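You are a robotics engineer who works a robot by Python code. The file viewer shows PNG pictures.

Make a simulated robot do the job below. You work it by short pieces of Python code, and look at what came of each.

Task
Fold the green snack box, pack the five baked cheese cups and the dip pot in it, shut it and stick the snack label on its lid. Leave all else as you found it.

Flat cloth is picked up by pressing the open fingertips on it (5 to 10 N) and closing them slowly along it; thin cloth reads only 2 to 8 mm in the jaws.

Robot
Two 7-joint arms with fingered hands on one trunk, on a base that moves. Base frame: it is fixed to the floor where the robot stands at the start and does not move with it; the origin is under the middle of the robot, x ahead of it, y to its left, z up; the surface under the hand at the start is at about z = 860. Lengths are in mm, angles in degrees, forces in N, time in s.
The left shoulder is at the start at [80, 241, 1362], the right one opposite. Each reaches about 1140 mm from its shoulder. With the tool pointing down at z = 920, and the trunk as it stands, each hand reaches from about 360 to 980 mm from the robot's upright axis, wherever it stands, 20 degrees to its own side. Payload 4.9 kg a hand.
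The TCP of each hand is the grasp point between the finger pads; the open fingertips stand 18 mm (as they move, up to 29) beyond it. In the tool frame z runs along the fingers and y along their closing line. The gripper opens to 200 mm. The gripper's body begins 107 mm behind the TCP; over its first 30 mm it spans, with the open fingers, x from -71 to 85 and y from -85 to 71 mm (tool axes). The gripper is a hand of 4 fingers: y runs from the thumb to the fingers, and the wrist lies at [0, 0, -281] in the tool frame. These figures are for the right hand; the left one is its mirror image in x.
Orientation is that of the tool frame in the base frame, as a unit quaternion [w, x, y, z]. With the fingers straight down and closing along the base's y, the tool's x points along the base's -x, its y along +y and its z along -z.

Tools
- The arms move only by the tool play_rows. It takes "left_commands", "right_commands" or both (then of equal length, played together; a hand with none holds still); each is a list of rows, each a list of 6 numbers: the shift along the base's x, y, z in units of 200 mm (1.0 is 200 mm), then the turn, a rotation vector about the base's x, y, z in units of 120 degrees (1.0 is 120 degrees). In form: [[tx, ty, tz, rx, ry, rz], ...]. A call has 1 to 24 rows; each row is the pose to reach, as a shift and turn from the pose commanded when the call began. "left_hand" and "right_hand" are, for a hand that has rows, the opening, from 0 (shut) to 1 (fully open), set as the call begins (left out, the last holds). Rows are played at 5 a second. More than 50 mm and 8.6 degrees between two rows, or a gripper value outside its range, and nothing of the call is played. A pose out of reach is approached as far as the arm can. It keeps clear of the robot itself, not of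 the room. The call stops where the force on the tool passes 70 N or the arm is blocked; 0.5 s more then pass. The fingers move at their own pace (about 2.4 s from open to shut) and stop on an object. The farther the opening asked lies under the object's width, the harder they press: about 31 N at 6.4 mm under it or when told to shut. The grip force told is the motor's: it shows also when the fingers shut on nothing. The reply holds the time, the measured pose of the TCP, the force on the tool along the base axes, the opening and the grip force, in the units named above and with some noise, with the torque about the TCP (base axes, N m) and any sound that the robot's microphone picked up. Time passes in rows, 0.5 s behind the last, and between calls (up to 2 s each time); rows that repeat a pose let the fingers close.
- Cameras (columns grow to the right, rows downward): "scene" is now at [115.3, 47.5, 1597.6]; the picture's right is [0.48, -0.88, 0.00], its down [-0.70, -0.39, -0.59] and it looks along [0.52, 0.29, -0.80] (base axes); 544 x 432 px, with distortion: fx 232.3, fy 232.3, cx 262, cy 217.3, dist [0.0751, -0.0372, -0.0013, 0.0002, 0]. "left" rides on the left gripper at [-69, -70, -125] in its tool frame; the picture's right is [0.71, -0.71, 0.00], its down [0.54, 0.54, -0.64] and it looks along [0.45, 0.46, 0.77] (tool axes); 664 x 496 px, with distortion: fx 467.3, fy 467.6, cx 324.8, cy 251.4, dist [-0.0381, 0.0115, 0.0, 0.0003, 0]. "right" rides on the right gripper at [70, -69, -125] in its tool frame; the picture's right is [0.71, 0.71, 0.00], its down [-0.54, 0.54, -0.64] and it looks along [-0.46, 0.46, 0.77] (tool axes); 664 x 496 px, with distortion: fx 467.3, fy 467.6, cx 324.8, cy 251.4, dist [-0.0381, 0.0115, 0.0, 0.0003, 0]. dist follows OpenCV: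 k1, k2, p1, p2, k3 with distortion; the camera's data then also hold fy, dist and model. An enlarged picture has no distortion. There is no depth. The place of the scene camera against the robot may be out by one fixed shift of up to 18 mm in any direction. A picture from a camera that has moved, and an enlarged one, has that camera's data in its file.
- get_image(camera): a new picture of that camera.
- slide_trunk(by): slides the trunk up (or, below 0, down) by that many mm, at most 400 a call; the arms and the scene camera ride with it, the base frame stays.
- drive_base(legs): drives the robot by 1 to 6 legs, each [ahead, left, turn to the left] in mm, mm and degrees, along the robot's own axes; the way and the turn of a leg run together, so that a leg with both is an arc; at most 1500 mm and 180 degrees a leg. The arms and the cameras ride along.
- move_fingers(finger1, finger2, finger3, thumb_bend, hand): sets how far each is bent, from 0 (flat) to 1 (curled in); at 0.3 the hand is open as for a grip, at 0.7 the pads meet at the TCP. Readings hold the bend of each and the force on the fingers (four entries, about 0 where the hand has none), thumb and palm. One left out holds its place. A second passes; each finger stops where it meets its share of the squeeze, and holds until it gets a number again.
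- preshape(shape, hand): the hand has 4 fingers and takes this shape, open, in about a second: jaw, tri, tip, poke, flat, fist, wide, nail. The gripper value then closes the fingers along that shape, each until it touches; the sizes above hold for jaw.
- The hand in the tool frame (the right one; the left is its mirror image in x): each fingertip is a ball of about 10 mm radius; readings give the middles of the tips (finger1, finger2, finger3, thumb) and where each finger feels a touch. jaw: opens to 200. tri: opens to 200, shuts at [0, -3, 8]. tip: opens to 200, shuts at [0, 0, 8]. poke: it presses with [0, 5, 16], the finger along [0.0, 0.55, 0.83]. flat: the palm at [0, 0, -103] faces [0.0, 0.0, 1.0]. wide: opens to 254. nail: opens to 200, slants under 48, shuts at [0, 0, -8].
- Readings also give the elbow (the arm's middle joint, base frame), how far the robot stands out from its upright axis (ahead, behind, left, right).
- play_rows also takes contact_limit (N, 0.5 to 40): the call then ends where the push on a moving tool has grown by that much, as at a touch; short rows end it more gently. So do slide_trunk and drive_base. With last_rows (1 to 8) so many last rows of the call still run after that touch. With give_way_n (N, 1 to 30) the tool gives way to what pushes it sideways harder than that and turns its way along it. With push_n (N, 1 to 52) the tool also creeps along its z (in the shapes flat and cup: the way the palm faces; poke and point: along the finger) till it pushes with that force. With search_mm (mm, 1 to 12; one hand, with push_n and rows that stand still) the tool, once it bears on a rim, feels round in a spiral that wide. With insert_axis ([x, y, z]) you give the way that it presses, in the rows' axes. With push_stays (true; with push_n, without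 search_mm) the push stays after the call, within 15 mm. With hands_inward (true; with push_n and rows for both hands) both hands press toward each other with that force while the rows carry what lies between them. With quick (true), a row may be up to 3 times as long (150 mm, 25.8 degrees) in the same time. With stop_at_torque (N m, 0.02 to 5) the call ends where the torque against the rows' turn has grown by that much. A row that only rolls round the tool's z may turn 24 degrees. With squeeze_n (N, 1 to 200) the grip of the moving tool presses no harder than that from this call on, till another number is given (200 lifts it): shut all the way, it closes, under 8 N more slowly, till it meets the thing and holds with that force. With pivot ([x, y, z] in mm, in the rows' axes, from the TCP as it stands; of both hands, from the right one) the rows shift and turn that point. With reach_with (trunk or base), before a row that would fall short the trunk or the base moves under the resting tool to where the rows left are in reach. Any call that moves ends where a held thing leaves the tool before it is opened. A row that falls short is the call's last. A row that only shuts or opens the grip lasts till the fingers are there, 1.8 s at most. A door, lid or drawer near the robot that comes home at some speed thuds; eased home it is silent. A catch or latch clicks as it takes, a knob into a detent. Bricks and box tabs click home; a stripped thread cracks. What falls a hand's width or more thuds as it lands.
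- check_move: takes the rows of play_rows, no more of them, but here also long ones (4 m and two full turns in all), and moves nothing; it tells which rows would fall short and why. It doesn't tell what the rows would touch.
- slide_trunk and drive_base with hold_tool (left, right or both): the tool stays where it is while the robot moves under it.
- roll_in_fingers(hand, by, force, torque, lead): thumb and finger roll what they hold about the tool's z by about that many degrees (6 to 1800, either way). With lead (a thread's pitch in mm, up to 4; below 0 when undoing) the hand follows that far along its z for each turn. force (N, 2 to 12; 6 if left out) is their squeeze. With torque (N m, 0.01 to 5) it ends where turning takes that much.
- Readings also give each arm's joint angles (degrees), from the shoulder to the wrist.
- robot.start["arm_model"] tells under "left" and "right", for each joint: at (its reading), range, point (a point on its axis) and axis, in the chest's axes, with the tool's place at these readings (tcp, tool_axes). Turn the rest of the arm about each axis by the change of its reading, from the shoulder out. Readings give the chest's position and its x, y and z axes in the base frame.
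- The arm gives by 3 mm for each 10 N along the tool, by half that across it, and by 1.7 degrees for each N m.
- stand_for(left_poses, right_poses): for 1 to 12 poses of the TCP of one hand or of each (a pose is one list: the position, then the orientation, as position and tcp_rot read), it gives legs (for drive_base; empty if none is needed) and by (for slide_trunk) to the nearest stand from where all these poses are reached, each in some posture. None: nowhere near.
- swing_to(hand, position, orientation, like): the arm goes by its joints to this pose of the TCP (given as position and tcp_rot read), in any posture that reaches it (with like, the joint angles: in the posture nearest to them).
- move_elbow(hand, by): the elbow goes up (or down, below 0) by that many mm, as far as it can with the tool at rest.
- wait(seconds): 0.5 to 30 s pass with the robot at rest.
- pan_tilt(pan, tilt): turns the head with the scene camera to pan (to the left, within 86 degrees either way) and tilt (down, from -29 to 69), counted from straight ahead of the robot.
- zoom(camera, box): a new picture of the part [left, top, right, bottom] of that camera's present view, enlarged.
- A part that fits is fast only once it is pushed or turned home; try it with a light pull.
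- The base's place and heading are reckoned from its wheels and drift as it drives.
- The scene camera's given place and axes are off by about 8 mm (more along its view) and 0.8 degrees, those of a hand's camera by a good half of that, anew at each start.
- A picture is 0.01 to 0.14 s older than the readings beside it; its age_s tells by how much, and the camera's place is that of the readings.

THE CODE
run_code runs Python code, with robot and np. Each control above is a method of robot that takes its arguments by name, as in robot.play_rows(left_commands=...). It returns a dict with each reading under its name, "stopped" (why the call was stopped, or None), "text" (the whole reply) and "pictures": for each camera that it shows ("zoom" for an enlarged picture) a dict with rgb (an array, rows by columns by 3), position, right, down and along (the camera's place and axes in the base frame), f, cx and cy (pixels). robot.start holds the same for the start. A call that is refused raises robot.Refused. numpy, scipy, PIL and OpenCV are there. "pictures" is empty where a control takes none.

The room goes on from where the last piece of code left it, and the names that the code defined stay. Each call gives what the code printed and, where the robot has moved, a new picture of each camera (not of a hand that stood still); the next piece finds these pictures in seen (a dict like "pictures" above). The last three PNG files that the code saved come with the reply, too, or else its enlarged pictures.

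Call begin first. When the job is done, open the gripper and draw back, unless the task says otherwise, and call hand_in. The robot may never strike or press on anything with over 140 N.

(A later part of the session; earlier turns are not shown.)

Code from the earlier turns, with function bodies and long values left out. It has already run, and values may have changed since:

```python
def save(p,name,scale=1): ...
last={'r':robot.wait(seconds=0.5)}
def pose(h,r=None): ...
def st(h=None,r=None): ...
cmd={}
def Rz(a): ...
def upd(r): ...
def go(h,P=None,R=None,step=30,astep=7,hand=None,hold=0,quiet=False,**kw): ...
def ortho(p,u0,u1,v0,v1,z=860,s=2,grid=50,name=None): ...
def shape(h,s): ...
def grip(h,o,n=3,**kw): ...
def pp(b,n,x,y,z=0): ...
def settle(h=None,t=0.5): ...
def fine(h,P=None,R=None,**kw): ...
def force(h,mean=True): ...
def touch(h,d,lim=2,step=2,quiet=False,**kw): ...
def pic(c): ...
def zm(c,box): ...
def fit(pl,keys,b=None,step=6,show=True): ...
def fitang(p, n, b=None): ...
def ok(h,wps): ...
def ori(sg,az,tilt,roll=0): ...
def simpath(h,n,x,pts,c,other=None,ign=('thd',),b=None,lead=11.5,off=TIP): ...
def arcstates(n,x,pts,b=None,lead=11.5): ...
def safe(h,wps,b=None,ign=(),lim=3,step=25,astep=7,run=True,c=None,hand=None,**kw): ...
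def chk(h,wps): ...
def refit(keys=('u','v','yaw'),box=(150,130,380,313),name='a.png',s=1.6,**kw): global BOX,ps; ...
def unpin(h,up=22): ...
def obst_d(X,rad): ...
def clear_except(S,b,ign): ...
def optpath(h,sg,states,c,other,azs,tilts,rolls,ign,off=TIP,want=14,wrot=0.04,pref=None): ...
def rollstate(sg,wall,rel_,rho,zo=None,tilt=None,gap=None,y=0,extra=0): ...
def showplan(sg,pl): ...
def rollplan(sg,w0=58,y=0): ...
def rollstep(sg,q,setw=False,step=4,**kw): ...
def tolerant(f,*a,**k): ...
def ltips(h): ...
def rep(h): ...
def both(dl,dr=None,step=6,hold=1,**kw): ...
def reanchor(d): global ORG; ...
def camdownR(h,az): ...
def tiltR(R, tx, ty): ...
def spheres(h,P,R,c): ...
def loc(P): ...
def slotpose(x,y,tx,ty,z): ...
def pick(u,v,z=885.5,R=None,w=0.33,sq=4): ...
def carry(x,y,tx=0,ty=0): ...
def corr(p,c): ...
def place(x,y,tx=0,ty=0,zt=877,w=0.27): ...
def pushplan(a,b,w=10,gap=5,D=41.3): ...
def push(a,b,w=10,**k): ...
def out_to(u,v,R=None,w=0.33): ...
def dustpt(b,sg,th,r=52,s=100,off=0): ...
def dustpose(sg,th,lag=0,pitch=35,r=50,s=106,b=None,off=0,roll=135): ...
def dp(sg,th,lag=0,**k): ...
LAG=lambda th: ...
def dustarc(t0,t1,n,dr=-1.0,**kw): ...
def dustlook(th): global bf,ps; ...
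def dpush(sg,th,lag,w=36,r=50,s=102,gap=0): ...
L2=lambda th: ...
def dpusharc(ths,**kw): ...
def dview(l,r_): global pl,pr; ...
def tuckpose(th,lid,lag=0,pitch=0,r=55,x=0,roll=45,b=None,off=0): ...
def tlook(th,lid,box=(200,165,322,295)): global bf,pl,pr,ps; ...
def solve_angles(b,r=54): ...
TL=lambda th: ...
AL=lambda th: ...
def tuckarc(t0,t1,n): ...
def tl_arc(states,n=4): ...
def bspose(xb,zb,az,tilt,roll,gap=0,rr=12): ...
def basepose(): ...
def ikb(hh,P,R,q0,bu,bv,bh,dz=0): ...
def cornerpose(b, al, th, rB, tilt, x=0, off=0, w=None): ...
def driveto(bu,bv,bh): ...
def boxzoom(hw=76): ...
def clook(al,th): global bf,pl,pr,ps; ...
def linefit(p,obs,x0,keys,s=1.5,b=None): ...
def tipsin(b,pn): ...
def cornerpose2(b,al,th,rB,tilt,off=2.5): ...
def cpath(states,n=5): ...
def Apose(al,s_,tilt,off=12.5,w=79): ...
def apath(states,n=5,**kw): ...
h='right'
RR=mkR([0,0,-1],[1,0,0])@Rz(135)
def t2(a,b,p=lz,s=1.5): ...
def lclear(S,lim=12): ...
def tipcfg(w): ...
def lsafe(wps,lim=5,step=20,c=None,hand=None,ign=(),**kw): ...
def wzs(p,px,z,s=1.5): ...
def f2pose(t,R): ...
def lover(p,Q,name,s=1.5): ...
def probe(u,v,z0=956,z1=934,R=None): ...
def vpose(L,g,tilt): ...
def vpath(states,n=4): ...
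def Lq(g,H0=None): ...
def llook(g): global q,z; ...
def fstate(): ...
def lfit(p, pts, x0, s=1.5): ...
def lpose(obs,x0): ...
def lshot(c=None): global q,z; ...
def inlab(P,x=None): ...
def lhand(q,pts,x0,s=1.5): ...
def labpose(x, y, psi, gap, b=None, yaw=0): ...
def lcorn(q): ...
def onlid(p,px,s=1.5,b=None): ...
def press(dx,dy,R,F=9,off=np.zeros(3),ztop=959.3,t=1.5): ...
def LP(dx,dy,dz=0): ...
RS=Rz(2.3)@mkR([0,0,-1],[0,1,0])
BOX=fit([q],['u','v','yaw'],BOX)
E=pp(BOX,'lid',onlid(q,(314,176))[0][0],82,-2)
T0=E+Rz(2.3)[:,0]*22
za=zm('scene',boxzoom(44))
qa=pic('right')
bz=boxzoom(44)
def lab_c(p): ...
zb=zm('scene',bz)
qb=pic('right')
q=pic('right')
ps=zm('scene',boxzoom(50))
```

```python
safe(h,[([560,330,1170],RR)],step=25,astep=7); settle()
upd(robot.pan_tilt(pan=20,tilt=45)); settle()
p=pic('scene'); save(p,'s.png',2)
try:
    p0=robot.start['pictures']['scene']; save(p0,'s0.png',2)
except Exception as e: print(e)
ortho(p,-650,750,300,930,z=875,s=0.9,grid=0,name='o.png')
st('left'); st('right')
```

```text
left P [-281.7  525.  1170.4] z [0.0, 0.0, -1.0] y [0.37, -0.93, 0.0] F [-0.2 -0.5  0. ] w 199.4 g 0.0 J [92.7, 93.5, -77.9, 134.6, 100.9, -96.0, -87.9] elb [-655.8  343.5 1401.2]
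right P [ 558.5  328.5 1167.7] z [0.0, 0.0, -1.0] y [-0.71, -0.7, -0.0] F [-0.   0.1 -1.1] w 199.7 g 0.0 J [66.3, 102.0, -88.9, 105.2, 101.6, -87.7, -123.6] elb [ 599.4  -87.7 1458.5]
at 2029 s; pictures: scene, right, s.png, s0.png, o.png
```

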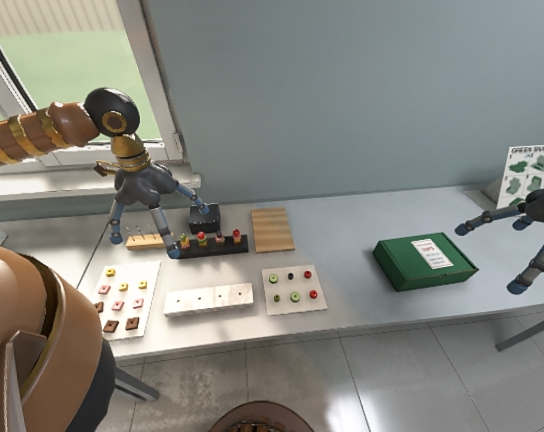

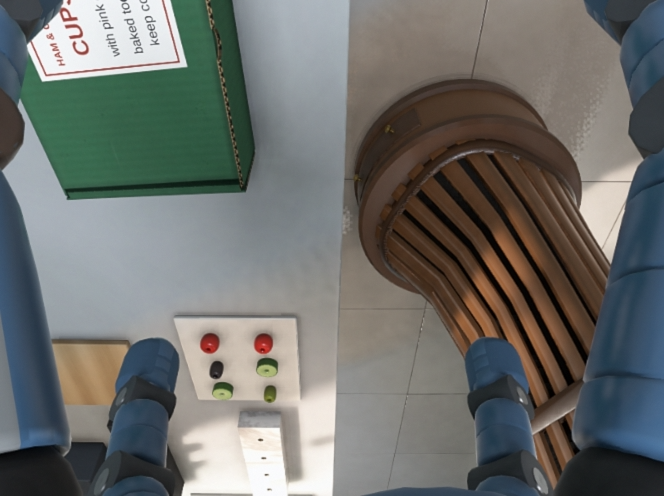

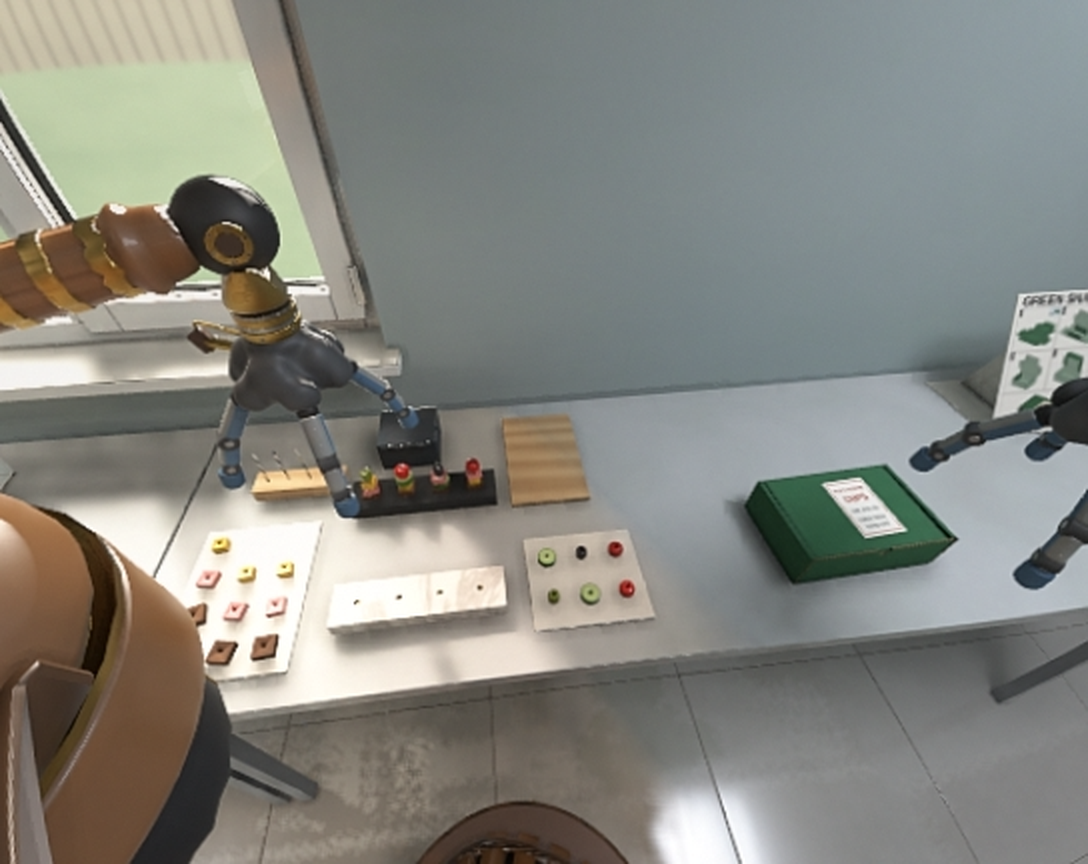

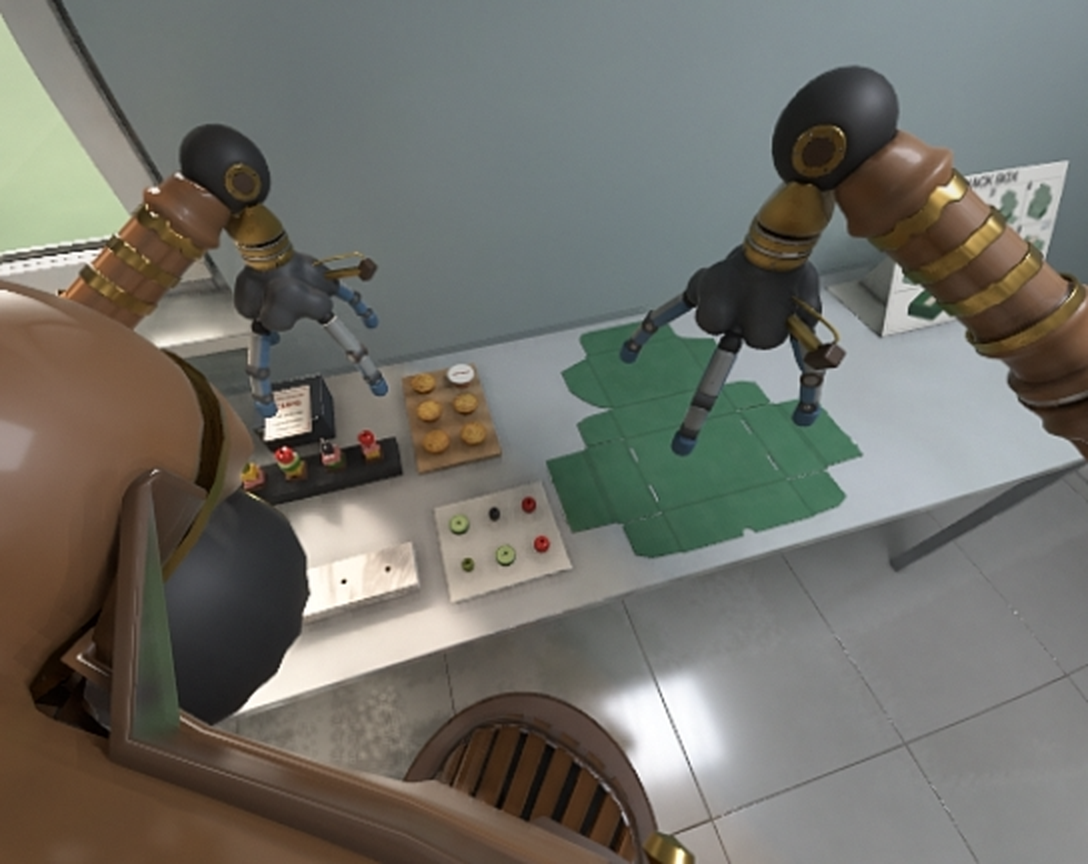

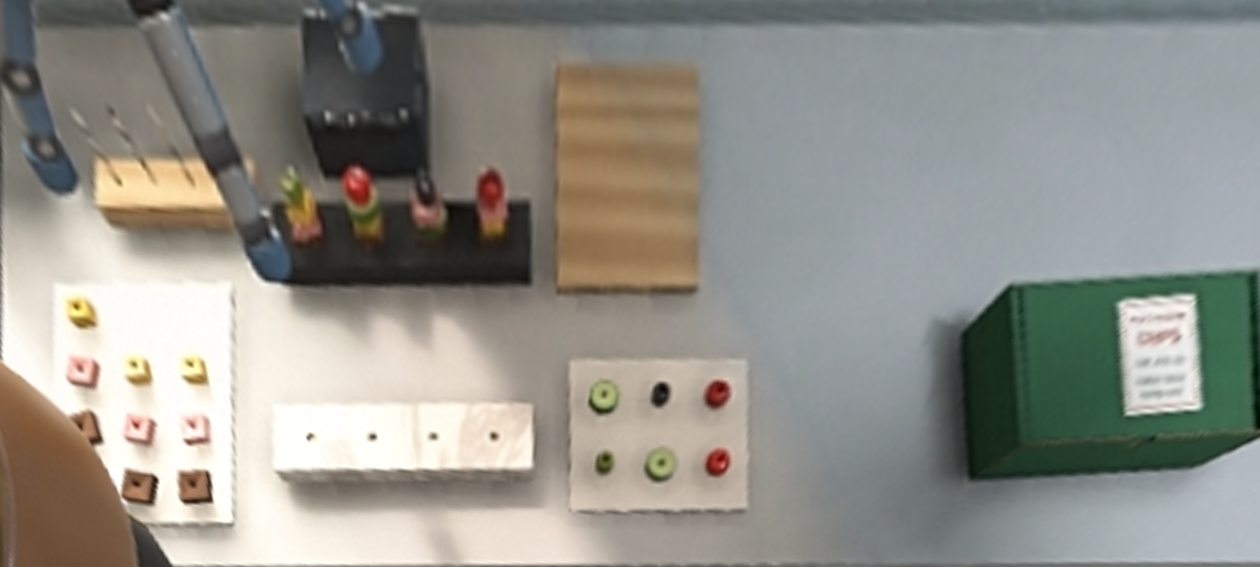

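Request:
hand_in()

```text
Handed in.
```

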